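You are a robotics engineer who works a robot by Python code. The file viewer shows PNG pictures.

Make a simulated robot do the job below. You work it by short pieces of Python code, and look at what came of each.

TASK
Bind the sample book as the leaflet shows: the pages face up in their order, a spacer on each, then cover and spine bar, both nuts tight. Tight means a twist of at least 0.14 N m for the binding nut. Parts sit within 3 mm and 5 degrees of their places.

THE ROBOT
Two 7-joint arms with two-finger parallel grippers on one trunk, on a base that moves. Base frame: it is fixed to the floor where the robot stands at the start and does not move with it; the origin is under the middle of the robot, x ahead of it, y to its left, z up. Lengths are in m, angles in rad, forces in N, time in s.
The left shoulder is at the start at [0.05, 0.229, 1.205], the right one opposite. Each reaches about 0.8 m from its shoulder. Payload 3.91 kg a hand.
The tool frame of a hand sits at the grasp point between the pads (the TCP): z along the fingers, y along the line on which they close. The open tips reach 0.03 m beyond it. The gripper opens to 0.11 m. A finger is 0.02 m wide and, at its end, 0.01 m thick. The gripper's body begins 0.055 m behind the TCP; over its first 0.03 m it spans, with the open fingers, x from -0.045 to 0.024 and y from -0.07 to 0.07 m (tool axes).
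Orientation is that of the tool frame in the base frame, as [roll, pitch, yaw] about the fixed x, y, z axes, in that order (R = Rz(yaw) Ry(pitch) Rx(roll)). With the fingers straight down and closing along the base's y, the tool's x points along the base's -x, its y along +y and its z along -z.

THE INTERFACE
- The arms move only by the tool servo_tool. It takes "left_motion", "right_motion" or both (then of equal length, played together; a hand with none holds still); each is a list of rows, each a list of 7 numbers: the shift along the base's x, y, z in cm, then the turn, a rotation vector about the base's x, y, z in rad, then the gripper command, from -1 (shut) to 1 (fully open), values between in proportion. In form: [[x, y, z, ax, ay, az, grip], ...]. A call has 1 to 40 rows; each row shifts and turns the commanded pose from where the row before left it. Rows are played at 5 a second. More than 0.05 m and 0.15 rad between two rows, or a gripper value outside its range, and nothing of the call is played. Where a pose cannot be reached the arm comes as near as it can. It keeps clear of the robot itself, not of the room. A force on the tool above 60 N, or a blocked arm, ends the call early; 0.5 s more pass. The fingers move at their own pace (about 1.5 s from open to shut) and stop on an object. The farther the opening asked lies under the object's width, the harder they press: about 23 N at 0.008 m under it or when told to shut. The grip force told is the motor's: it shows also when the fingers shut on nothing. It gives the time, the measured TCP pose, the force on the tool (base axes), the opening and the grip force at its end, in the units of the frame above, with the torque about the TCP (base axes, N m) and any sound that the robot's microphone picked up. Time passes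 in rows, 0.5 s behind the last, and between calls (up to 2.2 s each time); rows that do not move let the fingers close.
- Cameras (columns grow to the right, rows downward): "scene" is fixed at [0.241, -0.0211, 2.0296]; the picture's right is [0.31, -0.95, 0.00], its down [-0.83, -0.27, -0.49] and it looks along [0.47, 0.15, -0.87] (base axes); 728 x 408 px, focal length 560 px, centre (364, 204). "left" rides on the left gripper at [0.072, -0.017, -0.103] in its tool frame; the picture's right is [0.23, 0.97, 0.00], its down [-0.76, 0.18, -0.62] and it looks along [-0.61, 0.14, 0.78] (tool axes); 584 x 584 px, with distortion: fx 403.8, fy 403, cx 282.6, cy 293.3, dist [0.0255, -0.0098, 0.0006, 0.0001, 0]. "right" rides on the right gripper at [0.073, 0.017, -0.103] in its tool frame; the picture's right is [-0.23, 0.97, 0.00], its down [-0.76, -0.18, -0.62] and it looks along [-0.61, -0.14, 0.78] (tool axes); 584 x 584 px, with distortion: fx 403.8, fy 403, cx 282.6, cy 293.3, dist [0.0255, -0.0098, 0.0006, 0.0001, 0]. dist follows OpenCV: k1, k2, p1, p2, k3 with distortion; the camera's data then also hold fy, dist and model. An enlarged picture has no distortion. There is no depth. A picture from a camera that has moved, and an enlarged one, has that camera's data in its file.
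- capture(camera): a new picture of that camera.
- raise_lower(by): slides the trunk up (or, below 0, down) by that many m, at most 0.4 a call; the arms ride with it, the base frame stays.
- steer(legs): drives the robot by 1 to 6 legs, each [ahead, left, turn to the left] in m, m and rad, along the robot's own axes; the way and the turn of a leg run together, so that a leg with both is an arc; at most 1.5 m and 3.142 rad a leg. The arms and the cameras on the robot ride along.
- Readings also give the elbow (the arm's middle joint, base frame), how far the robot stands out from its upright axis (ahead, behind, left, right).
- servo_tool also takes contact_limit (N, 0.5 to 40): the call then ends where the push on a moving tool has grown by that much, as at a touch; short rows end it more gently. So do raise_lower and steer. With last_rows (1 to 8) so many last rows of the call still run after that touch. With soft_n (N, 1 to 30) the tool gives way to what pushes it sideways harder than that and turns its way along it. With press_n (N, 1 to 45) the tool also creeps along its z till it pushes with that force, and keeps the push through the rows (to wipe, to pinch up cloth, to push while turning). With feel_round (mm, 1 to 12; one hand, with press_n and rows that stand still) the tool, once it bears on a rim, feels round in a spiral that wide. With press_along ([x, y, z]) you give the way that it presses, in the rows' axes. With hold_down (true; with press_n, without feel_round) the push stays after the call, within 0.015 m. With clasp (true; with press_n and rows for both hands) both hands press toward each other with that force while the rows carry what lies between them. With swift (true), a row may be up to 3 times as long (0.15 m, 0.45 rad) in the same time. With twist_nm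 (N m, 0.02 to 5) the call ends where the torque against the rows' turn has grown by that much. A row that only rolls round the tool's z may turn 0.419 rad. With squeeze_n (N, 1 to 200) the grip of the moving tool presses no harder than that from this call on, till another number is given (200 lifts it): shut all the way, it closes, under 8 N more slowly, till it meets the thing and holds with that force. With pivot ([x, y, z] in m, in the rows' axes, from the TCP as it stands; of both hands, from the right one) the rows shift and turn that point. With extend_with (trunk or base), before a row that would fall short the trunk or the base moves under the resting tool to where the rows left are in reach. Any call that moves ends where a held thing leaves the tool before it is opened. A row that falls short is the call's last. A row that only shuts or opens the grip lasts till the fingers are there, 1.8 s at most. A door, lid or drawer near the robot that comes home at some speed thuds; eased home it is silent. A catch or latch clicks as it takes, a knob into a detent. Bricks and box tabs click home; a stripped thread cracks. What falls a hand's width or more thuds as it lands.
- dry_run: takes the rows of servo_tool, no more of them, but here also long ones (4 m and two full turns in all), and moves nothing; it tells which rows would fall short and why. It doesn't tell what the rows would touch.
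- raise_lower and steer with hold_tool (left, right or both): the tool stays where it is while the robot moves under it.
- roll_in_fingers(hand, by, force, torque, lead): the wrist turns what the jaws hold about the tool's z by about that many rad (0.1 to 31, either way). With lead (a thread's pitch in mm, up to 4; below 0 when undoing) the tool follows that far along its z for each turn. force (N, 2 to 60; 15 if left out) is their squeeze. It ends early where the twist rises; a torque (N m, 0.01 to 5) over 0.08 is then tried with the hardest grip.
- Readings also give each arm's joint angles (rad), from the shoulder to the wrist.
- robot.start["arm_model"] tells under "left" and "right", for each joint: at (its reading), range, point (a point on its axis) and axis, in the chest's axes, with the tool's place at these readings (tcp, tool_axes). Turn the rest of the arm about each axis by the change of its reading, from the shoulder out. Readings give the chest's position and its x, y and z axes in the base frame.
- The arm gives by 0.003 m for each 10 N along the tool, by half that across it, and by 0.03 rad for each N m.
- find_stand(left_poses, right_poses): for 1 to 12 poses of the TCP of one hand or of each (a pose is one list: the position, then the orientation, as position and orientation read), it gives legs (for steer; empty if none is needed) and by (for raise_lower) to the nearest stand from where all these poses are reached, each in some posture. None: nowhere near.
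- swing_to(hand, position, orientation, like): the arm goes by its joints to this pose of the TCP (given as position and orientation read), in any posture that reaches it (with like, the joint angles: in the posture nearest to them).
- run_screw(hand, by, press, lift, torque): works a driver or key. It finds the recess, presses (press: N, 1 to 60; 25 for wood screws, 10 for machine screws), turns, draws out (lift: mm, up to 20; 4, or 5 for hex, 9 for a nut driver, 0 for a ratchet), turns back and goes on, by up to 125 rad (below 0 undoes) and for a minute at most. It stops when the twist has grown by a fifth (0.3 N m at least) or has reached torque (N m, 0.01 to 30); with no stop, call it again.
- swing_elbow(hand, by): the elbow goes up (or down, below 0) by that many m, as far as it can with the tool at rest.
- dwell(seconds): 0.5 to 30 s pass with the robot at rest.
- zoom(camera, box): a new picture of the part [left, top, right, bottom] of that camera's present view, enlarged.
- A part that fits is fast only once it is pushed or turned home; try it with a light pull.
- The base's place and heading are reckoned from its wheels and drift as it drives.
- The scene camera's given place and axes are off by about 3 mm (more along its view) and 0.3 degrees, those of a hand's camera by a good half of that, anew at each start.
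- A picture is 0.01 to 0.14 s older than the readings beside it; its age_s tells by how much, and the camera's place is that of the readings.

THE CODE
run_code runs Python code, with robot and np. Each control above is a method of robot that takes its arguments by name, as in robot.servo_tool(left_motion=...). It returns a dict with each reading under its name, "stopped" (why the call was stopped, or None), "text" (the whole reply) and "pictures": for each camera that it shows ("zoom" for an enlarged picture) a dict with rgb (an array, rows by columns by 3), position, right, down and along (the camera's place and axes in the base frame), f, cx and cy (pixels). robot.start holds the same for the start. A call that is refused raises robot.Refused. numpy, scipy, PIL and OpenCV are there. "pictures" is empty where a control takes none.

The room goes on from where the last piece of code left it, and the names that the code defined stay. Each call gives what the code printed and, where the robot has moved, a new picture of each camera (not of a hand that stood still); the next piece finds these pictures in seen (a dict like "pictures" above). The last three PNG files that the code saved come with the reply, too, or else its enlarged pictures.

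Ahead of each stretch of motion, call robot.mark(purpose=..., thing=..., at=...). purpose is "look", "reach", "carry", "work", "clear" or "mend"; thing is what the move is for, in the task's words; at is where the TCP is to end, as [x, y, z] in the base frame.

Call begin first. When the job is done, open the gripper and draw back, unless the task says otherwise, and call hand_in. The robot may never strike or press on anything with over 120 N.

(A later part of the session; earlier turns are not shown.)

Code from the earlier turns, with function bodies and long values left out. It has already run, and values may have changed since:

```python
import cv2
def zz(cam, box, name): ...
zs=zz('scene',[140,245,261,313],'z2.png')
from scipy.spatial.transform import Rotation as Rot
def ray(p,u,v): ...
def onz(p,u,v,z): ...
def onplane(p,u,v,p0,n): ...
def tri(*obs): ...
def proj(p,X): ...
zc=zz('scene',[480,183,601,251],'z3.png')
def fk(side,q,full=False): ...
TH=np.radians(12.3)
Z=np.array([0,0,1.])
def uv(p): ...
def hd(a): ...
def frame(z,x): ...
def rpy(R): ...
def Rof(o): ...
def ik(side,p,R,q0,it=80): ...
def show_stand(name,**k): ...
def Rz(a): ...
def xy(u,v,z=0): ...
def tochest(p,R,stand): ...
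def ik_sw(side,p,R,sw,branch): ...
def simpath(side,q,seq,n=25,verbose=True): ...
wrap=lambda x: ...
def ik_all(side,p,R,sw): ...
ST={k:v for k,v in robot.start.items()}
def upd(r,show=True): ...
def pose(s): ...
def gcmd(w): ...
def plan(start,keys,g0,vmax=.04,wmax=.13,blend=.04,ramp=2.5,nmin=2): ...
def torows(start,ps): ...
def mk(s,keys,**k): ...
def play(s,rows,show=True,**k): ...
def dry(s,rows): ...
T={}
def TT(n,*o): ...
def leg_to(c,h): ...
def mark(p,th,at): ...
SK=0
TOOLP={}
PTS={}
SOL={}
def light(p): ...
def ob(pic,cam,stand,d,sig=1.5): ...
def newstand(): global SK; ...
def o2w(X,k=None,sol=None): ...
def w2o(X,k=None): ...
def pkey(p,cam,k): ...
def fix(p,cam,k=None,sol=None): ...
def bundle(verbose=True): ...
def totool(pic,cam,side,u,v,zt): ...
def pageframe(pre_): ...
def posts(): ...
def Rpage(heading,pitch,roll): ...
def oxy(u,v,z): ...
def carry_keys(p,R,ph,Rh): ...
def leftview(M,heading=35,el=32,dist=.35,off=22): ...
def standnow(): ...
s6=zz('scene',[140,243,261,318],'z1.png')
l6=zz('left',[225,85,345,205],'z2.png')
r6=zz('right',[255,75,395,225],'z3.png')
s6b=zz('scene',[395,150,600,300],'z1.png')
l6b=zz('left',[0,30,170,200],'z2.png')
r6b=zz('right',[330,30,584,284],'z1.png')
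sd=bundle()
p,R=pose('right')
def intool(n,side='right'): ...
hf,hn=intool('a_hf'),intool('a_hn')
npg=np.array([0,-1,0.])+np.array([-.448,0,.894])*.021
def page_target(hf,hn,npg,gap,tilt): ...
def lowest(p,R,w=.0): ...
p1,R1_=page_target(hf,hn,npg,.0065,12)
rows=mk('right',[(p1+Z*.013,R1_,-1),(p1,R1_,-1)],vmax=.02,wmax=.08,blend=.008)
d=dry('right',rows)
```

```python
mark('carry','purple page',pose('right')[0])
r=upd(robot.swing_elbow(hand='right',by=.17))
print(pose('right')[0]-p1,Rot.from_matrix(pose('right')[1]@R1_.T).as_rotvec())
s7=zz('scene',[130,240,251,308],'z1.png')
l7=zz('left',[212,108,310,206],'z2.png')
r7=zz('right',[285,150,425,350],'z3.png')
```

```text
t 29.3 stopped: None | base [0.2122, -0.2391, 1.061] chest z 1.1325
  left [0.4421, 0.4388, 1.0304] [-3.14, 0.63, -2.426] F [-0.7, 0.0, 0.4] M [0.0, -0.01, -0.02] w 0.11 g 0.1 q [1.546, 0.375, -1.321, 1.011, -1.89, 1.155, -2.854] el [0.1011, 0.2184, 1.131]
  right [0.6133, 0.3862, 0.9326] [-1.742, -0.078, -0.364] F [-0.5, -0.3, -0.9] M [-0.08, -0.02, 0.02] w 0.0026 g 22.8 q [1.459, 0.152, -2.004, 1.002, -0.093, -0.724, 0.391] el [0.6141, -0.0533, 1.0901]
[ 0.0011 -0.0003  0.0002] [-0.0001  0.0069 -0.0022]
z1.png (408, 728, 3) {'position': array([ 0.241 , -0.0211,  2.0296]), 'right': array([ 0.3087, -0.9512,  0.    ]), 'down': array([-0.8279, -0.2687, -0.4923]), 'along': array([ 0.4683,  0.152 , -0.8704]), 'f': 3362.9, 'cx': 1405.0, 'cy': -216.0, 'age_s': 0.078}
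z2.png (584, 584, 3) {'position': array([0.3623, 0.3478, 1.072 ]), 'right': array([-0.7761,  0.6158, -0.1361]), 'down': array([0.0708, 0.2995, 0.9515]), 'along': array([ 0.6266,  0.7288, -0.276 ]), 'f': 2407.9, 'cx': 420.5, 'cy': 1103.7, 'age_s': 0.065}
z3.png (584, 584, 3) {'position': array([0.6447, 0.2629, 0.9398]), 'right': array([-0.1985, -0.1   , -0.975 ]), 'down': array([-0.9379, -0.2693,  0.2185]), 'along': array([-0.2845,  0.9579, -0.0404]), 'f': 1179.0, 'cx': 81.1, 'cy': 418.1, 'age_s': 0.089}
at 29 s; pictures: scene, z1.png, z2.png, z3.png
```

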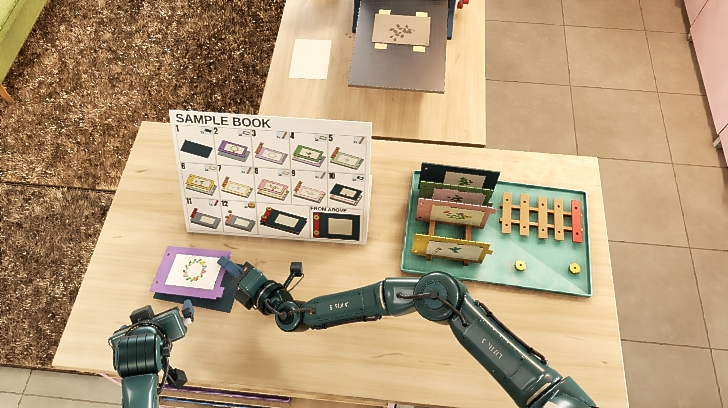

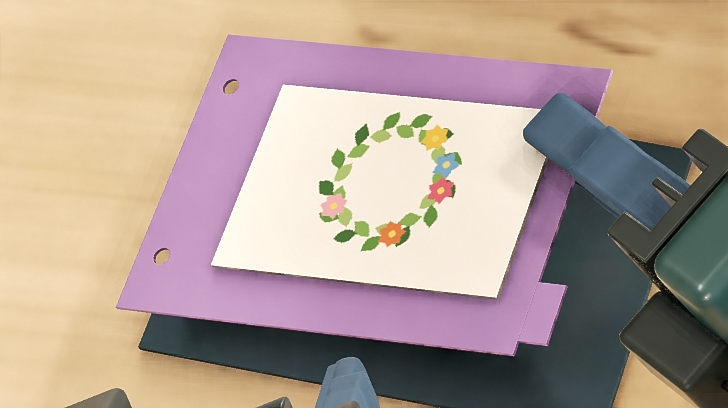

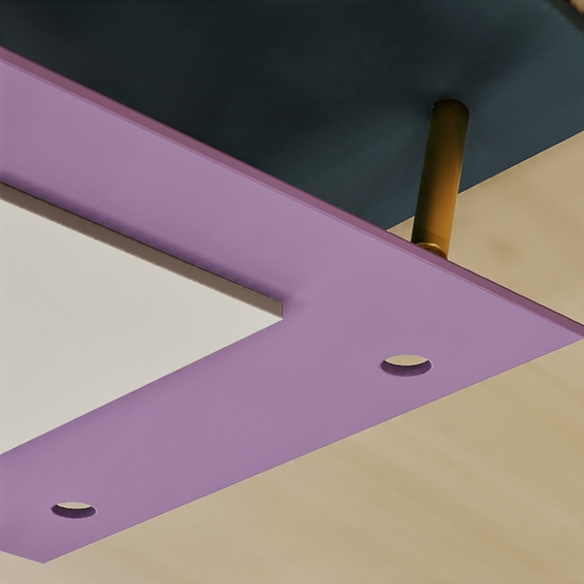

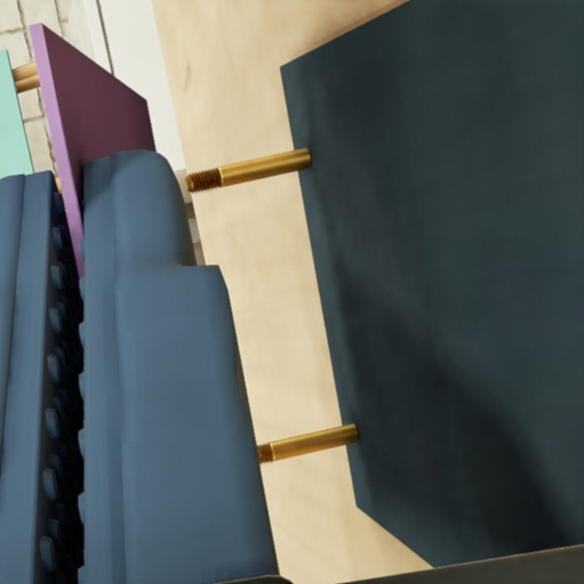

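```python
ob(s7,'scene',0,{'b_hf':(231.5,87),'b_hn':(162,256),'b_TL':(228,35),'b_BL':(116,307),'b_pBL':(212,264.5),'b_TR':(614,69),'bNL':(139,347)},1.0)
ob(l7,'left',1,{'b_hn':(406,366),'b_hf':(73.5,510.5),'b_TL':(44,563),'b_pBL':(283,319),'Bn':(451,108)})
ob(r7,'right',1,{'Pf':(187,183),'bFL':(281,67),'bNL':(357,506),'b_TR':(30,26),'Bn':(356,433)})
ob(r6,'right',1,{'Bn':(473,458)});ob(zs,'scene',0,{'Bn':(133,266)})
l7b=zz('left',[250,70,350,170],'z1.png')
print(proj(fix(l7b,'left'),[PTS['bNL']]))
sd=bundle()
for n in ('b_hf','b_hn','Pf','Pn','Bn'): print(n,w2o(PTS[n]),intool(n)*1000,sd[n]*1000)
print('hole - tip',(PTS['b_hf']-PTS['Pf'])*1000,(PTS['b_hn']-PTS['Pn'])*1000)
```

```text
z1.png (584, 584, 3) {'position': array([0.3623, 0.3478, 1.072 ]), 'right': array([-0.7761,  0.6158, -0.1361]), 'down': array([0.0708, 0.2995, 0.9515]), 'along': array([ 0.6266,  0.7288, -0.276 ]), 'f': 2363.9, 'cx': 190.3, 'cy': 1303.9, 'age_s': 0.065}
[[411.7193 313.9927]]
rms 0.30869408381583613
('c', 'scene') [-0.45  0.63 -0.84  2.32 -2.32  6.65] +- [1.86 2.25 1.34 1.93 1.49 1.59]
('c', 'left') [-2.76 -0.64 -0.54 -0.17  0.98  1.96] +- [1.01 0.89 0.73 2.1  1.71 1.88]
('c', 'right') [-1.29 -1.43  2.21  3.29 -0.02  0.  ] +- [0.36 0.36 0.54 0.89 0.96 1.18]
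('s', 1) [-5.53  4.27 15.05] +- [1.47 1.03 1.69]
b_hf [0.6147 0.5428 0.9009] [-56.795    1.9031 149.3366] [1.2427 1.8186 0.8475]
b_hn [0.5472 0.5364 0.9013] [-117.2894    2.0364  118.885 ] [1.1646 1.7977 0.8592]
Pf [0.6141 0.5431 0.8932] [-57.9948   9.48   150.7357] [1.1363 1.756  0.4617]
Pn [0.5466 0.5367 0.893 ] [-118.6201   10.1089  120.4128] [1.0792 1.6732 0.5067]
Bn [0.5464 0.5364 0.8631] [-121.0686   39.5287  125.1053] [1.0932 1.6853 0.5454]
hole - tip [ 0.5299 -0.2862  7.7745] [ 0.6007 -0.357   8.2935]
at 29 s; pictures: z1.png
```

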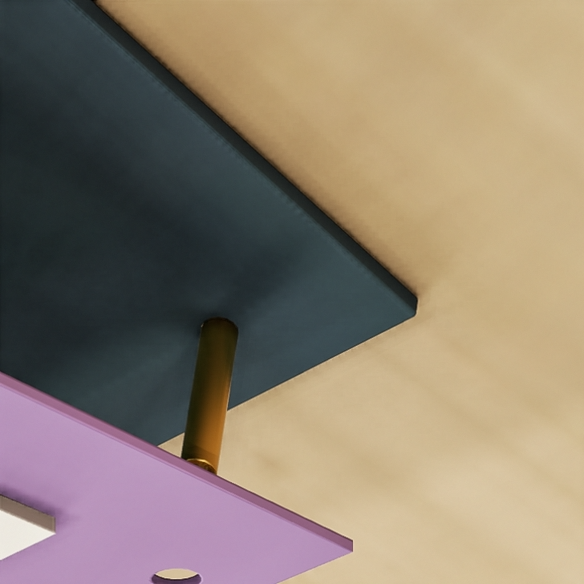

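```python
ob(l7b,'left',1,{'bNL':(415,314)})
p,R=pose('right')
dxy=np.array([-.00055,.0005,0])
mark('carry','purple page',p+dxy-Z*.013)
rows=[[dxy[0]*100,dxy[1]*100,-.2,0,0,0,-1]]+[[0,0,dz,0,0,0,-1] for dz in (-.25,-.25,-.2,-.2,-.2)]
r=play('right',rows,contact_limit=3)
print(pose('right')[0]-p)
s8=zz('scene',[130,240,251,308],'z1.png')
l8=zz('left',[212,100,310,198],'z2.png')
```

```text
t 30.9 stopped: None | base [0.2122, -0.2391, 1.061] chest z 1.1326
  left [0.4421, 0.4388, 1.0305] [-3.139, 0.63, -2.427] F [0.5, 0.0, 0.0] M [0.02, -0.01, -0.03] w 0.11 g 0.0 q [1.546, 0.375, -1.321, 1.011, -1.89, 1.155, -2.854] el [0.1011, 0.2184, 1.131]
  right [0.6118, 0.3868, 0.9212] [-1.741, -0.079, -0.361] F [-0.7, 0.5, -0.8] M [-0.02, 0.01, -0.02] w 0.0026 g 23.2 q [1.428, 0.138, -1.997, 0.967, -0.127, -0.716, 0.41] el [0.6102, -0.0531, 1.0778]
  > right joints allow a turn about the tool's z of: [4.363, -3.84]
[-0.0015  0.0006 -0.0114]
z1.png (408, 728, 3) {'position': array([ 0.241 , -0.0211,  2.0296]), 'right': array([ 0.3087, -0.9512,  0.    ]), 'down': array([-0.8279, -0.2687, -0.4923]), 'along': array([ 0.4683,  0.152 , -0.8704]), 'f': 3362.9, 'cx': 1405.0, 'cy': -216.0, 'age_s': 0.078}
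z2.png (584, 584, 3) {'position': array([0.3624, 0.3478, 1.0721]), 'right': array([-0.776 ,  0.6158, -0.1362]), 'down': array([0.0707, 0.2994, 0.9515]), 'along': array([ 0.6267,  0.7288, -0.2759]), 'f': 2409.9, 'cx': 420.3, 'cy': 1151.9, 'age_s': 0.065}
at 31 s; pictures: scene, right, z1.png, z2.png
```

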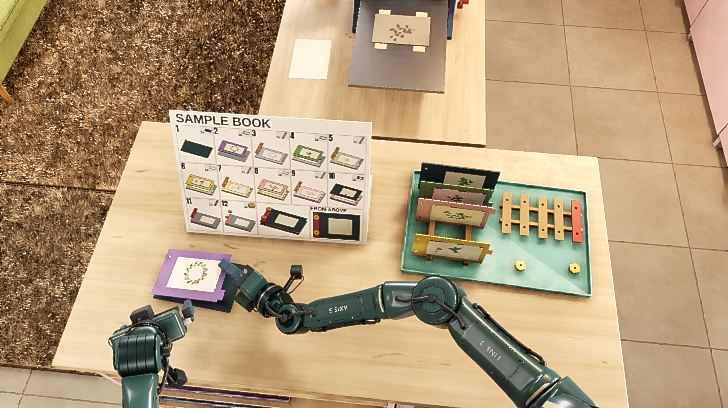

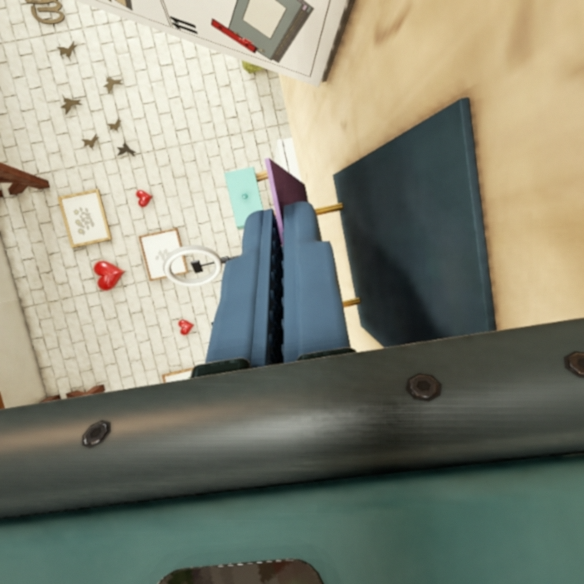

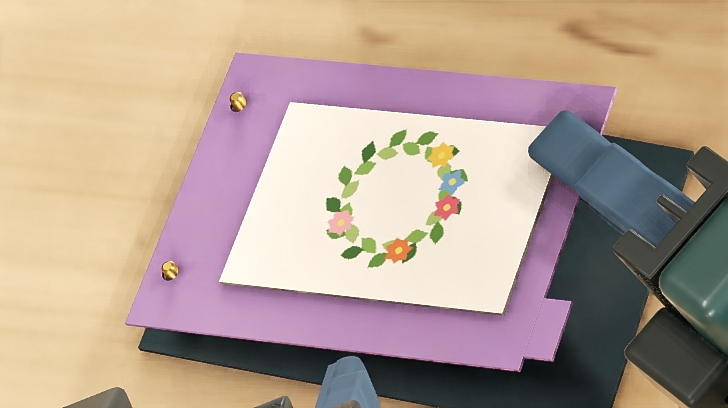

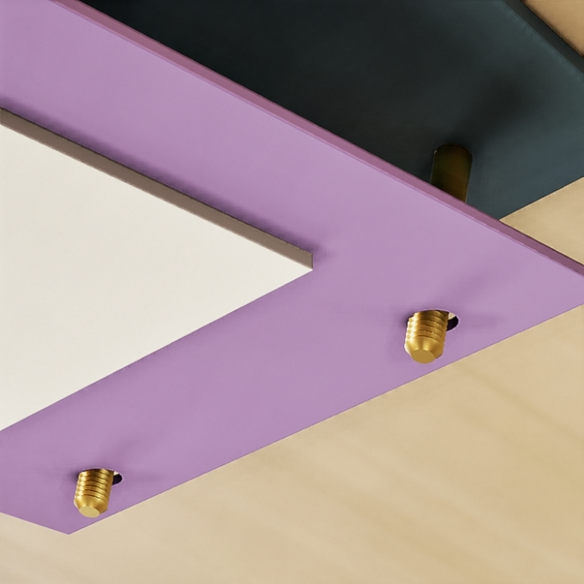

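```python
def release_rows(w,out=.05,pitch=9,down=0.):
    p,R=pose('right');M,e,n_=posts();h=R[:,2].copy();h[2]=0;h/=np.linalg.norm(h)
    ps=[(p,R,gcmd(.004+(w-.004)*k/5)) for k in range(1,6)]
    tip=np.array([0,w/2+.010,.03]);T0=p+R@tip;ax=np.cross(Z,h)
    for s_ in (.06,.2,.4,.62,.84,1.):
        Rk=Rot.from_rotvec(ax*np.radians(pitch)*min(1,s_*1.6)).as_matrix()@R
        ps.append((T0-h*out*s_-Z*down*min(1,s_*2.5)-Rk@tip,Rk,gcmd(w)))
    return ps
p,R=pose('right')
for w in (.04,.05,.06): print(w,lowest(p,R,w),(p+R@np.array([-.01,w/2+.01,.03]))[2],(p+R@np.array([-.01,w/2+.019,0]))[2])
ps=release_rows(.056,down=.004)
print([round(lowest(a_,b_,.056),4) for a_,b_,_ in ps])
rows=torows((p,R),ps);dry('right',rows)
mark('clear','purple page',ps[-1][0])
r=play('right',rows)
s9=zz('scene',[130,240,251,318],'z1.png')
l9=zz('left',[200,60,330,190],'z2.png')
```

```text
0.04 0.871609349688801 0.8858708832039699 0.8820942388326091
0.05 0.871609349688801 0.8809585008138834 0.8771818564425226
0.06 0.871609349688801 0.8760461184237969 0.8722694740524362
[np.float64(0.8716), np.float64(0.8716), np.float64(0.8716), np.float64(0.8716), np.float64(0.8716), np.float64(0.8723), np.float64(0.8738), np.float64(0.8731), np.float64(0.8731), np.float64(0.8731), np.float64(0.8731)]
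11 rows: every row is in reach
t 34.7 stopped: None | base [0.2122, -0.2391, 1.061] chest z 1.1309
  left [0.4421, 0.4388, 1.0305] [-3.139, 0.63, -2.427] F [-0.4, -0.6, 0.5] M [0.02, 0.01, -0.03] w 0.11 g 0.0 q [1.548, 0.375, -1.319, 1.009, -1.89, 1.157, -2.854] el [0.1011, 0.2184, 1.131]
  right [0.5972, 0.3456, 0.9198] [-1.899, -0.076, -0.35] F [-0.1, -0.4, 0.0] M [0.02, 0.0, -0.03] w 0.0556 g 0.0 q [1.546, 0.243, -2.051, 1.265, 0.147, -0.806, 0.26] el [0.6382, -0.0695, 1.1163]
  > right joints allow a turn about the tool's z of: [4.538, -3.665]
z1.png (408, 728, 3) {'position': array([ 0.241 , -0.0211,  2.0296]), 'right': array([ 0.3087, -0.9512,  0.    ]), 'down': array([-0.8279, -0.2687, -0.4923]), 'along': array([ 0.4683,  0.152 , -0.8704]), 'f': 2931.8, 'cx': 1271.5, 'cy': -188.3, 'age_s': 0.063}
z2.png (584, 584, 3) {'position': array([0.3624, 0.3478, 1.0722]), 'right': array([-0.7759,  0.6159, -0.1363]), 'down': array([0.0706, 0.2995, 0.9515]), 'along': array([ 0.6268,  0.7287, -0.2758]), 'f': 1816.7, 'cx': 370.8, 'cy': 1046.8, 'age_s': 0.083}
at 35 s; pictures: scene, right, z1.png, z2.png
```

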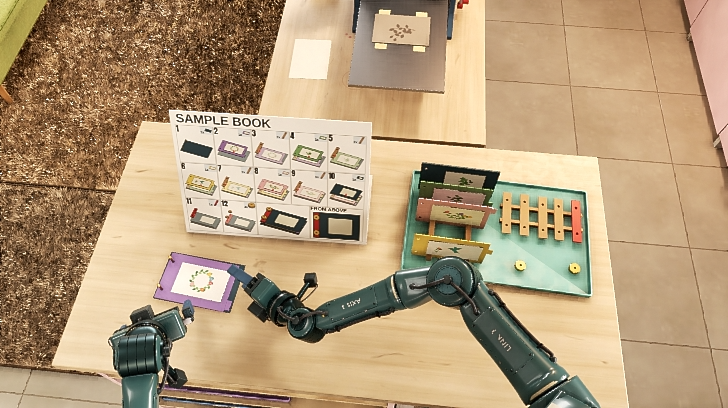

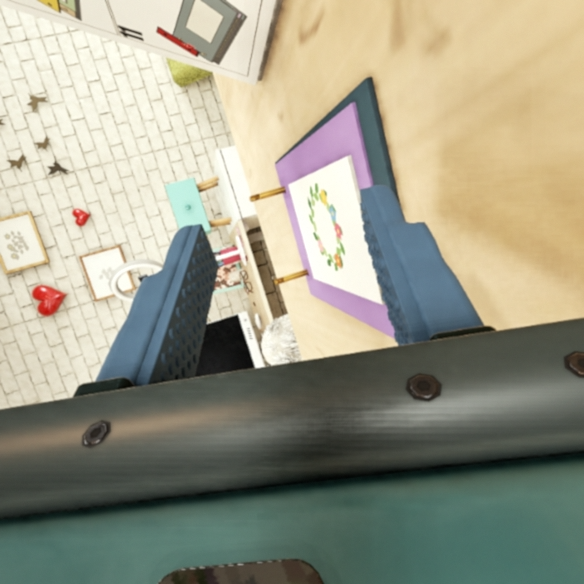

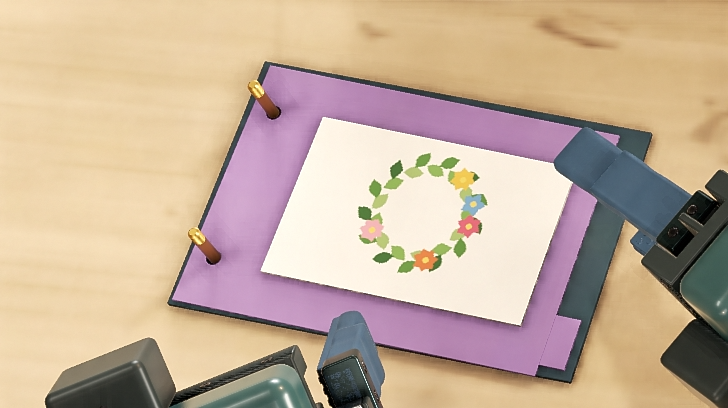

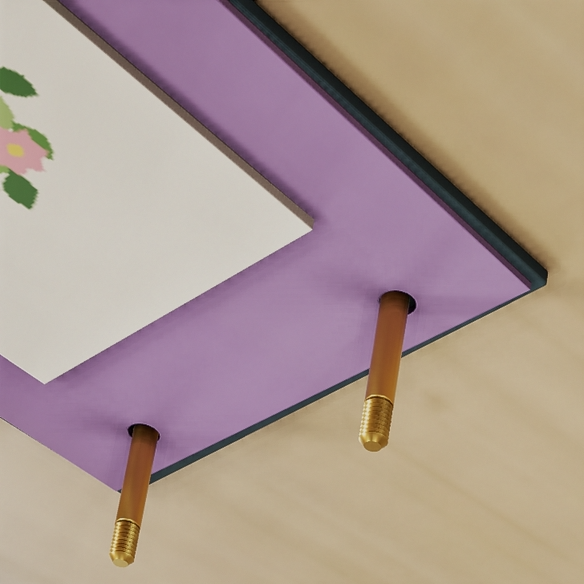

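```python
print('posts now',proj(fix(s9,'scene'),[PTS['Pn'],PTS['Pf'],PTS['bNR']]),proj(fix(l9,'left'),[PTS['Pn'],PTS['Pf'],PTS['bNL']]))
zc2=zz('scene',[480,183,601,251],'z1.png')
def blob(pic,u,v,rad=14,dark=True,frac=.5):
    g_=pic['rgb'].astype(float).sum(2);u0,v0=int(round(u)),int(round(v))
    w=g_[max(v0-rad,0):v0+rad+1,max(u0-rad,0):u0+rad+1]
    bg=np.median(np.r_[w[0],w[-1],w[:,0],w[:,-1]]);m=(w<bg-(bg-w.min())*frac) if dark else (w>bg+(w.max()-bg)*frac)
    n,lab,stt,cen=cv2.connectedComponentsWithStats(m.astype(np.uint8));i=1+np.argmax(stt[1:,4])
    return (cen[i][0]+max(u0-rad,0),cen[i][1]+max(v0-rad,0))
SPZ=PTS['s4n'][2];print(SPZ,PTS['s5n'][2])
for n in ('s1f','s1n','s2f','s2n','s3f','s3n','s4f','s4n','s5f','s5n'):
    u0=proj(fix(zc2,'scene'),PTS[n])[0];b=blob(zc2,u0[0],u0[1]+5);b0=blob(zc,*u0);X=onz(fix(zc2,'scene'),*b,PTS[n][2]);print(n,np.round(u0,1),np.round(b0,1),np.round(b,1),(X-PTS[n])*1000);T[n]=X
psp=w2o((T['s4f']+T['s4n'])/2);ds=w2o(T['s4f'])-w2o(T['s4n']);Rsp=frame(-Z,ds)
p,R=pose('right')
ks=[(p+[-.008,-.035,.045],R,gcmd(.056)),(oxy(.65,.03,1.06),Rpage(85,42,90),gcmd(.04)),(oxy(.78,-.25,1.07),Rpage(97,75,90),gcmd(.03)),(psp+Z*.17+ds*-.2,Rsp,gcmd(.027)),(psp+Z*.075,Rsp,gcmd(.027))]
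rows=mk('right',ks);dry('right',rows)
simpath('right',ST['right_joint angles'],[(str(i),tochest(k[0],k[1],standnow())) for i,k in enumerate(ks)]);
```

```text
posts now [[192.8586 231.7317]
 [252.8288  84.3813]
 [571.622  379.2432]] [[371.3505 445.2763]
 [119.5284 561.8438]
 [542.7835 284.4668]]
z1.png (408, 728, 3) {'position': array([ 0.241 , -0.0211,  2.0296]), 'right': array([ 0.3087, -0.9512,  0.    ]), 'down': array([-0.8279, -0.2687, -0.4923]), 'along': array([ 0.4683,  0.152 , -0.8704]), 'f': 3362.9, 'cx': -695.0, 'cy': 126.0, 'age_s': 0.063}
0.8795768935308005 0.8817912395166565
s1f [164.1  95.9] [163.9  95.5] [163.8 100.9] [-2.2828 -0.2995  0.    ]
s1n [160.2 245.9] [159.4 246. ] [159.3 251.6] [-2.5533 -0.1513  0.    ]
s2f [268.2 107.9] [268.2 107.6] [268.2 113. ] [-2.2994 -0.3909  0.    ]
s2n [266.9 259.1] [266.3 258.9] [266.5 264.4] [-2.3458 -0.238  -0.    ]
s3f [377.1 123.9] [376.9 123.5] [377.1 128.7] [-2.1555 -0.3004  0.    ]
s3n [378.8 276.2] [378.  275.6] [378.2 281. ] [-2.1401 -0.1201 -0.    ]
s4f [471.9 135.1] [471.6 134.4] [471.6 139.5] [-2.0567 -0.172   0.    ]
s4n [474.9 287.1] [474.8 287.2] [475.2 292.5] [-2.2764 -0.4461  0.    ]
s5f [576.9 145.1] [576.6 145.2] [576.9 150.1] [-2.2858 -0.285   0.    ]
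s5n [583.1 298.9] [582.9 298.5] [583.2 303.9] [-2.1249 -0.3017  0.    ]
25 rows: every row is in reach
0          [ 1.66  0.36 -2.04  1.52  0.21 -0.91  0.22] err 0.0000 elbow dz min -0.015 margin 0.51 dq 0.01
1          [ 2.33  0.8  -2.36  1.93  1.35 -0.55 -0.71] err 0.0000 elbow dz min 0.025 margin 0.21 dq 0.08
2          [ 2.69  1.37 -2.47  1.65  1.88 -1.53 -1.99] err 0.0000 elbow dz min 0.059 margin 0.10 dq 0.10
3          [ 2.81  1.55 -2.47  1.19  1.46 -1.9  -2.61] err 0.0000 elbow dz min 0.013 margin 0.09 dq 0.03
4          [ 2.6   1.58 -2.54  1.18  1.54 -1.63 -2.63] err 0.0001 elbow dz min -0.003 margin 0.03 dq 0.02
at 35 s; pictures: scene, z1.png
```

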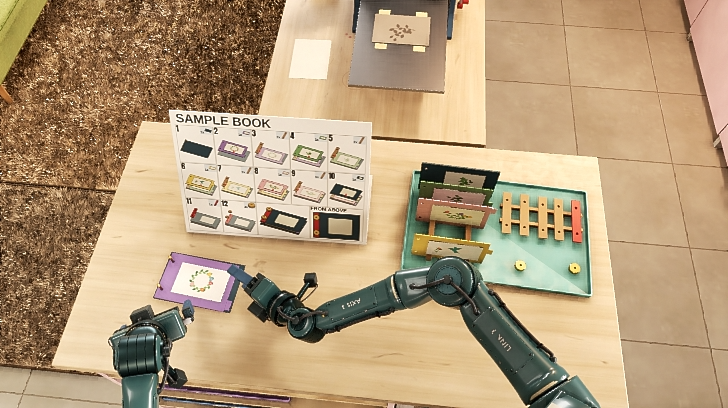

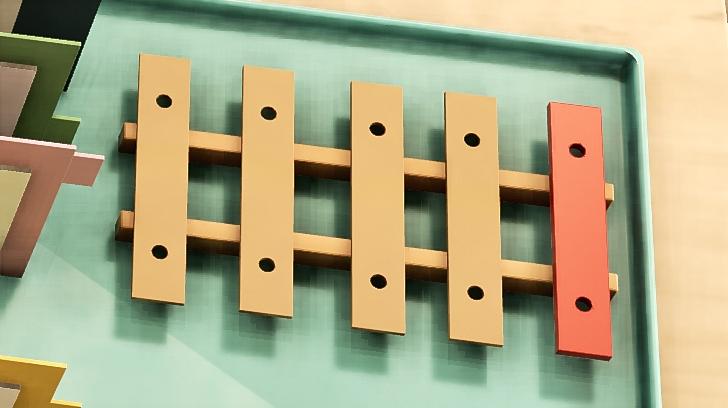

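```python
mark('reach','spacer',psp+Z*.026)
r=play('right',rows)
r10=zz('right',[190,40,400,320],'z1.png')
print(proj(fix(r10,'right'),[T[n] for n in ('s4f','s4n','s3f','s3n','s5f','s5n')]))
```

```text
t 40.4 stopped: None | base [0.2122, -0.2391, 1.061] chest z 1.1309
  left [0.4422, 0.4387, 1.0307] [-3.139, 0.63, -2.427] F [-1.5, -0.5, 0.0] M [0.01, 0.01, 0.02] w 0.11 g 0.1 q [1.548, 0.375, -1.319, 1.009, -1.89, 1.157, -2.854] el [0.1011, 0.2184, 1.131]
  right [0.9645, -0.2743, 0.9533] [3.139, -0.003, 0.145] F [-0.3, 0.4, 0.5] M [-0.01, 0.01, 0.0] w 0.0271 g 0.2 q [2.122, 1.6, -2.058, 1.215, 1.529, -1.625, -2.604] el [0.7183, -0.4464, 1.1275]
  > right joints allow a turn about the tool's z of: [5.585, -0.349]
z1.png (584, 584, 3) {'position': array([ 1.0384, -0.279 ,  1.057 ]), 'right': array([-0.0842, -0.9964,  0.0023]), 'down': array([-0.7821,  0.0676,  0.6194]), 'along': array([-0.6174,  0.0503, -0.7851]), 'f': 846.0, 'cx': 266.1, 'cy': 527.9, 'age_s': 0.094}
[[240.8182 132.8919]
 [310.1015 427.3775]
 [ 62.6272 180.0094]
 [164.6161 459.7871]
 [451.2303  82.7331]
 [479.0449 399.3038]]
at 40 s; pictures: scene, right, z1.png
```

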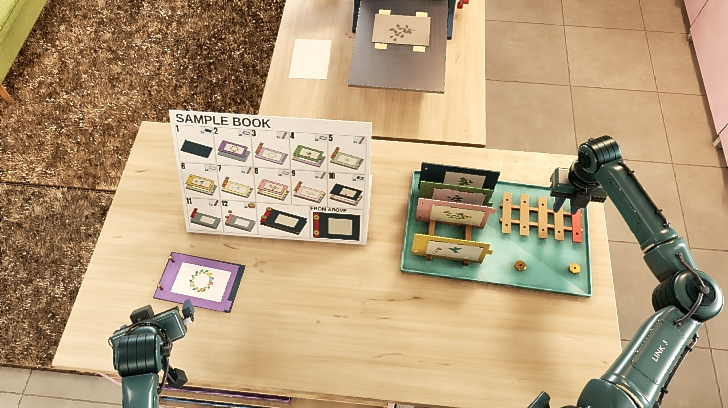

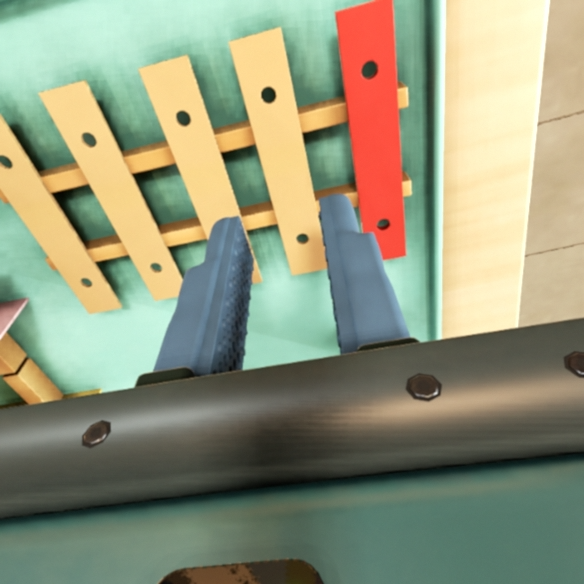

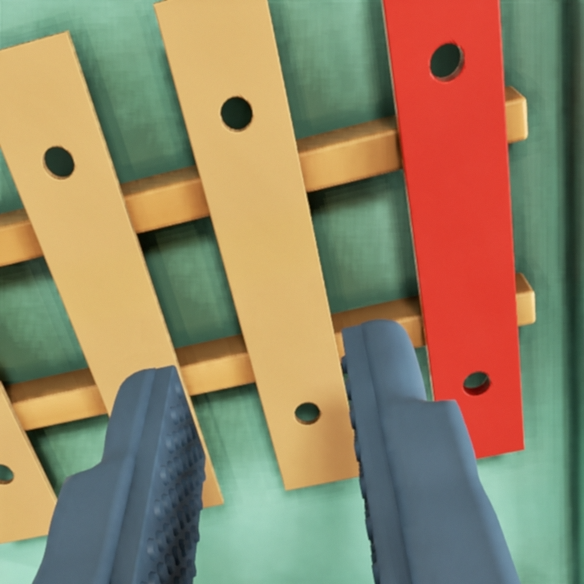

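```python
d={}
for n in ('s3f','s4f','s4n','s5f','s5n','s2f','s2n','s1f','s1n','s3n'):
    u0=proj(fix(zc2,'scene'),T[n])[0];d['t'+n]=blob(zc2,*u0)
ob(zc2,'scene',0,{k:v for k,v in d.items() if k!='ts3n'},.7)
ob(r10,'right',1,{'ts4f':(236.5,113),'ts4n':(307.5,413),'ts3f':(59,162),'ts5f':(447,62),'ts5n':(477,383)})
Rr=seen['right']
ob(Rr,'right',1,{'ts2f':(89,139.5),'ts2n':(156,268),'ts1n':(86.5,283),'ts1f':(6,162)},.8)
sd=bundle()
for n in ('s4f','s4n','s3f','s5f','s5n','s2f','s1n'): print(n,w2o(PTS['t'+n]),(PTS['t'+n]-PTS[n])*1000,intool('t'+n)*1000)
print(np.linalg.norm(PTS['ts4f']-PTS['ts4n']))
print(w2o(PTS['Pn']),w2o(PTS['bNR']),w2o(PTS['yBR']))
```

```text
rms 0.30164168706905503
('c', 'scene') [ 0.33  1.21 -0.39  2.68 -3.09  6.4 ] +- [1.68 2.16 1.21 1.79 1.37 1.54]
('c', 'left') [-2.55 -0.86 -0.32 -0.34  1.23  1.8 ] +- [0.98 0.87 0.7  2.1  1.67 1.84]
('c', 'right') [-1.02 -1.48  2.51  3.05 -0.43  0.12] +- [0.32 0.36 0.48 0.86 0.9  1.06]
('s', 1) [-5.68  4.17 14.75] +- [1.42 0.96 1.66]
s4f [ 1.0008 -0.2697  0.876 ] [ 0.1076 -0.7168 -3.2618] [36.3558  0.5117 77.3695]
s4n [ 0.9334 -0.2796  0.8763] [-0.6415 -1.0233 -2.7524] [-31.8162   0.5552  76.8588]
s3f [ 0.9949 -0.2335  0.8763] [-0.1594 -0.715  -2.9907] [ 35.7908 -36.1658  77.0483]
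s5f [ 1.0065 -0.3094  0.878 ] [-0.1253 -1.0389 -3.2833] [36.2984 40.585  75.5255]
s5n [ 0.9391 -0.3192  0.8783] [-0.2956 -1.1217 -3.0321] [-31.8161  40.5998  75.0451]
s2f [ 0.9897 -0.1914  0.8764] [-0.6615 -0.6362 -2.426 ] [ 36.6818 -78.5495  76.835 ]
s1n [ 0.9158 -0.161   0.8767] [-1.381  -0.4318 -2.0916] [ -32.0099 -119.3632   76.1569]
0.0681739834968427
[0.5464 0.537  0.8928] [0.5408 0.3715 0.8629] [ 0.8116 -0.1249  0.8656]
at 40 s; pictures: none, as the robot has not moved
```

```python
A,B=w2o(PTS['ts4f']),w2o(PTS['ts4n']);ds=A-B;ds[2]=0;Rsp=frame(-Z,ds)
psp=(A+B)/2;psp[2]=.8765-.005+.03
p,R=pose('right')
mark('reach','spacer',psp)
rows=mk('right',[(np.r_[psp[:2],p[2]-.02],Rsp,gcmd(.027)),(psp,Rsp,gcmd(.027))],vmax=.014,blend=.01)+[[0,0,0,0,0,0,-1]]
r=play('right',rows)
print(pose('right')[0]-psp,Rot.from_matrix(pose('right')[1]@Rsp.T).as_rotvec())
r11=zz('right',[190,50,400,340],'z1.png')
```

```text
t 42.5 stopped: None | base [0.2122, -0.2391, 1.061] chest z 1.1309
  left [0.4422, 0.4387, 1.0307] [-3.139, 0.63, -2.427] F [-0.5, 0.5, -0.3] M [0.01, 0.02, -0.02] w 0.11 g 0.0 q [1.548, 0.375, -1.319, 1.009, -1.89, 1.157, -2.854] el [0.1011, 0.2184, 1.131]
  right [0.9665, -0.2735, 0.9026] [3.138, -0.003, 0.145] F [-0.7, 0.0, 0.4] M [-0.02, -0.04, 0.02] w 0.0191 g 23.1 q [2.007, 1.583, -2.131, 1.192, 1.607, -1.452, -2.616] el [0.7225, -0.4404, 1.1249]
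  > right joints allow a turn about the tool's z of: [5.585, -0.349]
[-0.0006  0.0012  0.0011] [-0.0031 -0.0035 -0.0006]
z1.png (584, 584, 3) {'position': array([ 1.0401, -0.2797,  1.0058]), 'right': array([-0.0831, -0.9966,  0.0015]), 'down': array([-0.7808,  0.066 ,  0.6213]), 'along': array([-0.6193,  0.0505, -0.7836]), 'f': 816.2, 'cx': 267.0, 'cy': 489.3, 'age_s': 0.061}
at 43 s; pictures: scene, right, z1.png
```

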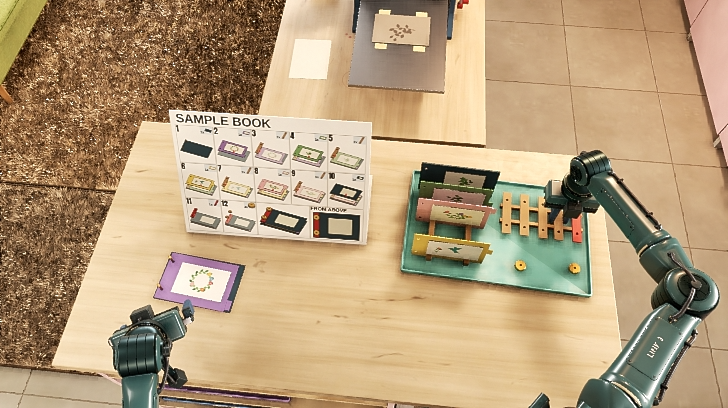

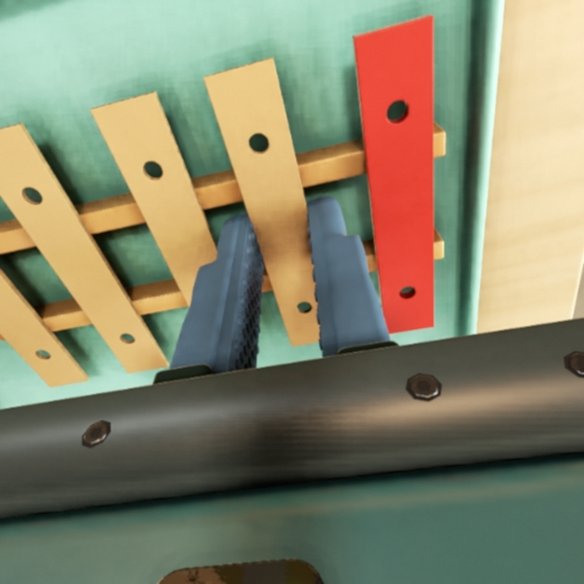

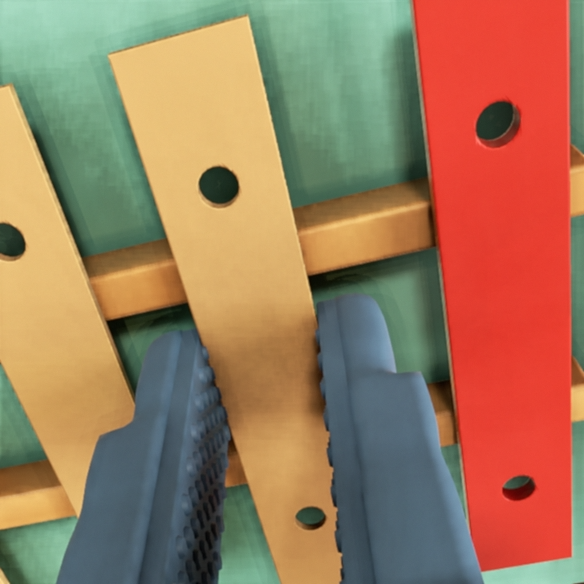

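```python
def world_stand():
    x,y,h=ST['robot x, y, heading'];return o2w([x,y,0]),h+SOL[('s',SK)][2]
def drive_leg(u0,v0,psi):
    c=w2o(xy(u0,v0));return leg_to(c,TH+np.radians(psi)-SOL[('s',SK)][2]),c
cw,hw=world_stand();print(uv(cw),np.degrees(hw-TH))
psi_now=np.degrees(hw-TH)
lg,cB=drive_leg(.153,.065,psi_now);shift=cB-np.r_[ST['robot x, y, heading'][:2],0];print(lg,shift)
M,e,n_=posts();Rput=frame(-Z,e)
pc_=M+Z*.095-shift
p,R=pose('right')
ks=[(p+Z*.145,R,-1),(oxy(.72,-.15,1.05),Rput,-1),(pc_,Rput,-1)]
rows=mk('right',ks,ramp=3);d=dry('right',rows)
if 'every row' in d['text']:
    mark('carry','spacer',M+Z*.095)
    r=play('right',rows)
    r=upd(robot.steer(legs=[lg]));newstand()
    r12=zz('right',[150,20,430,340],'z1.png')
    s12=zz('scene',[130,220,290,320],'z2.png')
```

```text
[ 0.1517 -0.2735  0.    ] 49.33605945378695
[0.25762546805317776, 0.21963842878243103, 2.220446049250313e-16] [-0.066   0.3321  0.    ]
22 rows: every row is in reach
t 47.5 stopped: None | base [0.2122, -0.2391, 1.061] chest z 1.1311
  left [0.4422, 0.4387, 1.0309] [-3.141, 0.63, -2.427] F [0.2, -0.3, 0.1] M [-0.01, -0.01, -0.02] w 0.11 g 0.0 q [1.548, 0.375, -1.321, 1.009, -1.89, 1.157, -2.854] el [0.1011, 0.2184, 1.131]
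  right [0.6459, 0.2098, 0.9889] [-3.139, 0.001, 0.099] F [-0.3, 0.1, -0.3] M [-0.01, 0.02, -0.01] w 0.0188 g 22.5 q [1.796, 0.337, -1.871, 0.986, 1.873, -1.503, -1.571] el [0.6568, -0.0927, 1.1904]
  > right joints allow a turn about the tool's z of: [4.712, -1.396]
t 50.2 stopped: None | base [0.1527, 0.0917, 1.067] chest z 1.1323
  left [0.3783, 0.7737, 1.0315] [-3.141, 0.63, -2.428] F [-0.2, -0.3, 0.1] M [0.02, -0.02, -0.03] w 0.11 g 0.0 q [1.548, 0.375, -1.321, 1.009, -1.89, 1.157, -2.854] el [0.0354, 0.5564, 1.1296]
  right [0.5807, 0.5434, 0.9879] [-3.139, 0.001, 0.097] F [0.0, 0.4, 0.5] M [-0.03, -0.02, 0.03] w 0.0188 g 22.8 q [1.796, 0.342, -1.871, 0.991, 1.873, -1.501, -1.567] el [0.5924, 0.2416, 1.1936]
z1.png (584, 584, 3) {'position': array([0.6551, 0.5329, 1.0919]), 'right': array([-0.1326, -0.9911, -0.0017]), 'down': array([-0.7741,  0.1025,  0.6247]), 'along': array([-0.619 ,  0.0841, -0.7809]), 'f': 740.7, 'cx': 278.4, 'cy': 498.1, 'age_s': 0.084}
z2.png (408, 728, 3) {'position': array([ 0.241 , -0.0211,  2.0296]), 'right': array([ 0.3087, -0.9512,  0.    ]), 'down': array([-0.8279, -0.2687, -0.4923]), 'along': array([ 0.4683,  0.152 , -0.8704]), 'f': 2286.8, 'cx': 992.3, 'cy': -65.3, 'age_s': 0.073}
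at 50 s; pictures: scene, right, left, z1.png, z2.png
```

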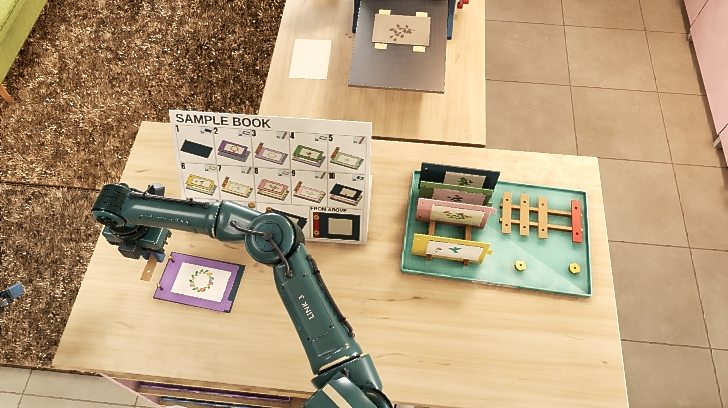

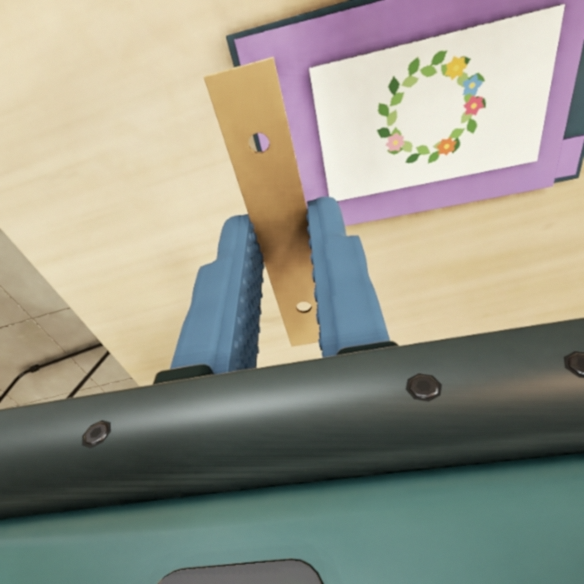

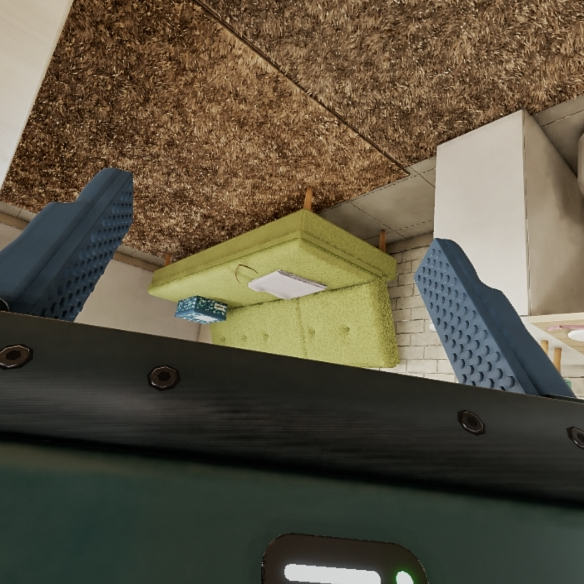

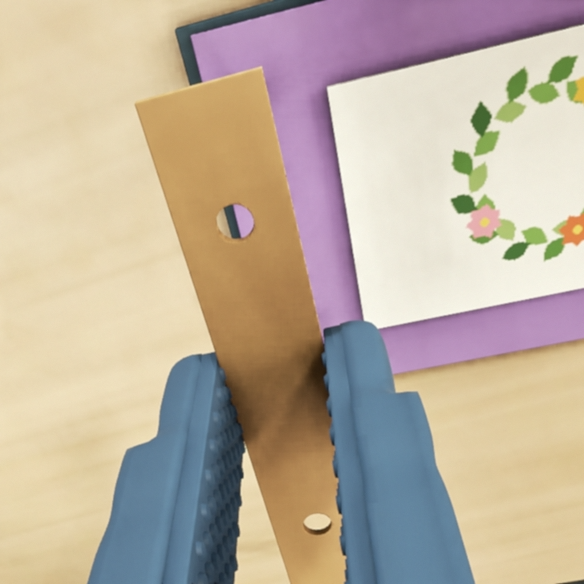

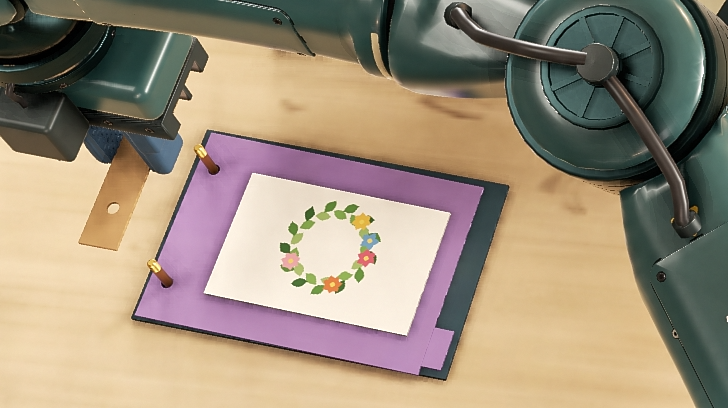

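```python
s13=zz('scene',[133,246,254,314],'z1.png')
r13=zz('right',[200,15,350,215],'z2.png')
r13b=zz('right',[440,0,584,200],'z3.png')
```

```text
z1.png (408, 728, 3) {'position': array([ 0.241 , -0.0211,  2.0296]), 'right': array([ 0.3087, -0.9512,  0.    ]), 'down': array([-0.8279, -0.2687, -0.4923]), 'along': array([ 0.4683,  0.152 , -0.8704]), 'f': 3362.9, 'cx': 1387.0, 'cy': -252.0, 'age_s': 0.073}
z2.png (584, 584, 3) {'position': array([0.6551, 0.5329, 1.0919]), 'right': array([-0.1326, -0.9911, -0.0017]), 'down': array([-0.7741,  0.1025,  0.6247]), 'along': array([-0.619 ,  0.0841, -0.7809]), 'f': 1189.8, 'cx': 314.2, 'cy': 814.7, 'age_s': 0.084}
z3.png (584, 584, 3) {'position': array([0.6551, 0.5329, 1.0919]), 'right': array([-0.1326, -0.9911, -0.0017]), 'down': array([-0.7741,  0.1025,  0.6247]), 'along': array([-0.619 ,  0.0841, -0.7809]), 'f': 1190.4, 'cx': -304.5, 'cy': 856.7, 'age_s': 0.084}
at 50 s; pictures: z1.png, z2.png, z3.png
```

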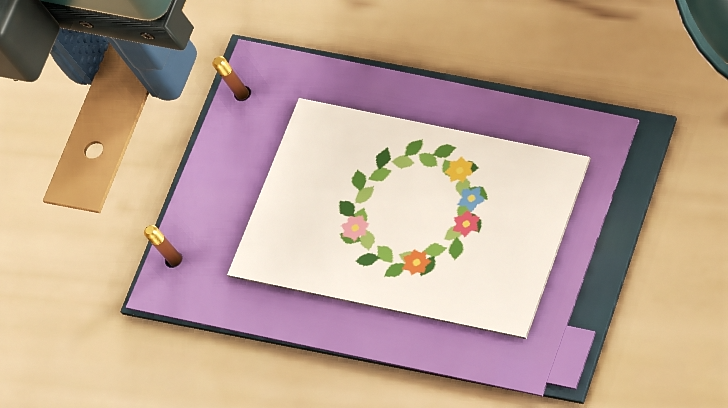

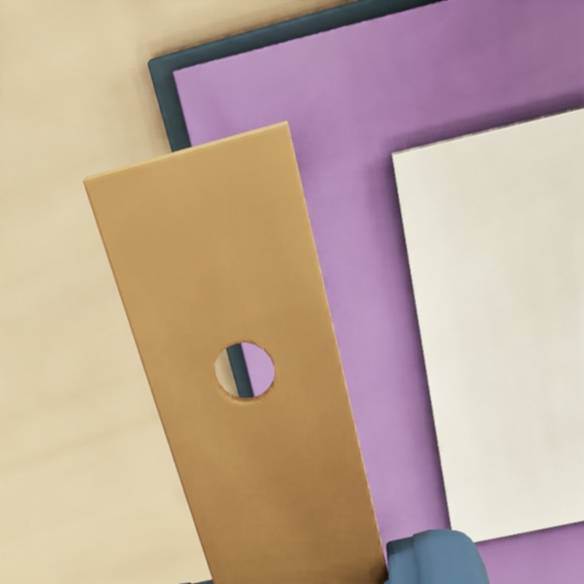

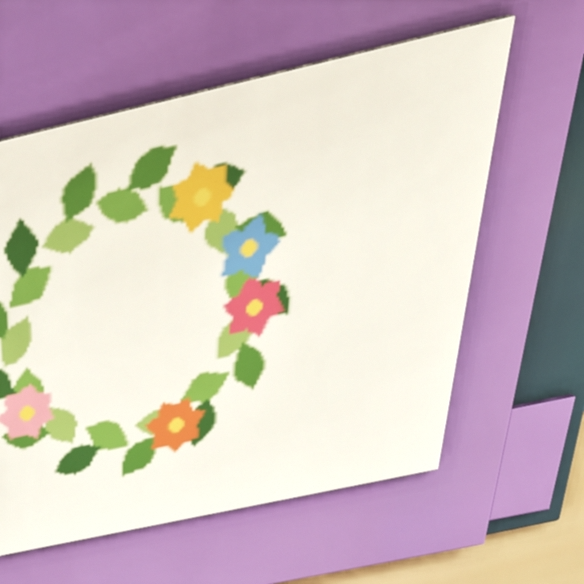

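```python
def zprior(n,z,s=.0004):
    TOOLP[n]=(0,np.array([.6,.45,z]),np.array([1,1,s]))
ZT=(PTS['Pn'][2]+PTS['Pf'][2])/2;ZB=PTS['Bn'][2];print(ZT,ZB)
ob(s13,'scene',0,{'cPf':(219,60.5),'cPn':(151,230),'cFL':(232,35),'cpgTL':(237,40),'cpTL':(299,98),'cpTR':(590,156),'cpBR':(526,336),'cy':(460,170),'cb':(471.5,198),'cr':(466,223.5),'co':(416,262),'cp':(355,227.5),'c_hn':(93,150)},.8)
ob(l9,'left',1,{'cPn':(374,445),'cPf':(122,562)})
ob(r13,'right',SK,{'cFL':(148,61),'cpgTL':(173,72),'cpTL':(392,155)})
ob(r13b,'right',SK,{'cpTR':(514,16),'cpBR':(438,469),'cy':(202,197),'cb':(249,247),'cr':(254,307),'co':(176,425),'cp':(27,413)})
ob(r12,'right',SK,{'c_hn':(317.5,523.5)},1.0)
ob(l9,'left',1,{'cpTL':(45,383)})
sd=bundle()
for n in ('cPf','cPn','cFL','cpgTL','cpTL','cpTR','cpBR','cy','cp','c_hn'): print(n,w2o(PTS[n]),intool(n)*1000)
for zt in (.025,.026,.027):
    a1=totool(r13,'right','right',244.5,372,zt);a2=totool(r12,'right','right',317.5,523.5,zt);print(zt,a1*1000,a2*1000,np.linalg.norm(a1-a2))
```

```text
0.8929012629534921 0.8629885303885293
rms 0.305979496095854
('c', 'scene') [ 0.27  1.34 -0.46  2.72 -2.95  6.39] +- [1.67 2.14 1.2  1.78 1.36 1.53]
('c', 'left') [-2.71 -1.15 -0.13 -0.54  1.46  2.07] +- [0.97 0.85 0.68 2.08 1.65 1.82]
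('c', 'right') [-1.   -1.43  2.37  2.99 -0.32  0.09] +- [0.32 0.35 0.46 0.86 0.89 1.06]
('s', 2) [-7.71 -4.47 19.19] +- [1.65 2.08 3.12]
cPf [0.6134 0.5493 0.8924] [33.1829 -2.4266 95.4552]
cPn [0.5456 0.5427 0.8925] [-34.9071  -2.494   95.4753]
cFL [0.6343 0.5643 0.8621] [ 55.504  -15.2884 125.7442]
cpgTL [0.6324 0.5605 0.864 ] [ 53.2416 -11.651  123.8386]
cpTL [0.6164 0.5263 0.8662] [ 33.9977  20.8125 121.5768]
cpTR [0.6258 0.4118 0.8662] [ 32.218  135.6581 121.2933]
cpBR [0.5541 0.4059 0.8667] [-39.624  134.6163 120.8977]
cy [0.6069 0.456  0.8663] [ 17.6895  89.8783 121.3486]
cp [0.5749 0.4835 0.8666] [-11.4412  59.4117 121.1986]
c_hn [0.5477 0.5398 0.9637] [-33.2172   0.4582  24.2463]
0.025 [34.4851 -0.0765 25.    ] [-33.833    0.3958  25.    ] 0.06831980193033205
0.026 [34.1821 -0.2064 26.    ] [-34.6765   0.2697  26.    ] 0.06886019536777366
0.027 [33.879  -0.3362 27.    ] [-35.52     0.1436  27.    ] 0.06940058880521523
at 50 s; pictures: none, as the robot has not moved
```

```python
PN,PF='cPn','cPf'
def posts():
    Pn,Pf=w2o(PTS[PN]),w2o(PTS[PF]);e=Pf-Pn;e[2]=0;e/=np.linalg.norm(e);return (Pn+Pf)/2,e,np.cross(Z,e)
hf=np.array([.0347,0,.0243]);hn=np.array([-.0332,.00046,.0243])
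p2,R2_=page_target(hf,hn,np.array([0,0,-1.]),.005,0);print(p2)
mark('carry','spacer',p2)
p,R=pose('right')
rows=mk('right',[(np.r_[p2[:2],p[2]-.035],R2_,-1),(p2,R2_,-1)],vmax=.018,blend=.015)
r=play('right',rows)
print(pose('right')[0]-p2,Rot.from_matrix(pose('right')[1]@R2_.T).as_rotvec())
s14=zz('scene',[110,240,231,308],'z1.png')
r14=zz('right',[215,110,315,210],'z2.png')
r14b=zz('right',[255,255,355,355],'z3.png')
```

```text
[0.5787 0.5462 0.9217]
t 52.5 stopped: None | base [0.1526, 0.0921, 1.067] chest z 1.1323
  left [0.3782, 0.7738, 1.0318] [-3.141, 0.628, -2.429] F [0.1, 0.1, -0.6] M [-0.02, 0.02, 0.01] w 0.11 g 0.1 q [1.548, 0.375, -1.321, 1.009, -1.89, 1.157, -2.854] el [0.0354, 0.5564, 1.1296]
  right [0.579, 0.545, 0.9224] [-3.14, 0.002, 0.088] F [0.0, -0.1, -0.5] M [0.0, -0.01, -0.03] w 0.0188 g 22.7 q [1.679, 0.339, -1.874, 1.0, 1.806, -1.401, -1.541] el [0.5936, 0.2459, 1.1577]
  > right joints allow a turn about the tool's z of: [4.712, -1.396]
[ 0.0003 -0.0012  0.0007] [ 0.0014  0.0021 -0.0012]
z1.png (408, 728, 3) {'position': array([ 0.241 , -0.0211,  2.0296]), 'right': array([ 0.3087, -0.9512,  0.    ]), 'down': array([-0.8279, -0.2687, -0.4923]), 'along': array([ 0.4683,  0.152 , -0.8704]), 'f': 3362.9, 'cx': 1525.0, 'cy': -216.0, 'age_s': 0.087}
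z2.png (584, 584, 3) {'position': array([0.6534, 0.5335, 1.0242]), 'right': array([-0.1426, -0.9897, -0.0003]), 'down': array([-0.7729,  0.1112,  0.6246]), 'along': array([-0.6182,  0.0893, -0.7809]), 'f': 2362.0, 'cx': 394.6, 'cy': 1070.8, 'age_s': 0.065}
z3.png (584, 584, 3) {'position': array([0.6534, 0.5335, 1.0242]), 'right': array([-0.1426, -0.9897, -0.0003]), 'down': array([-0.7729,  0.1112,  0.6246]), 'along': array([-0.6182,  0.0893, -0.7809]), 'f': 2354.1, 'cx': 161.4, 'cy': 223.9, 'age_s': 0.065}
at 53 s; pictures: scene, right, z1.png, z2.png, z3.png
```

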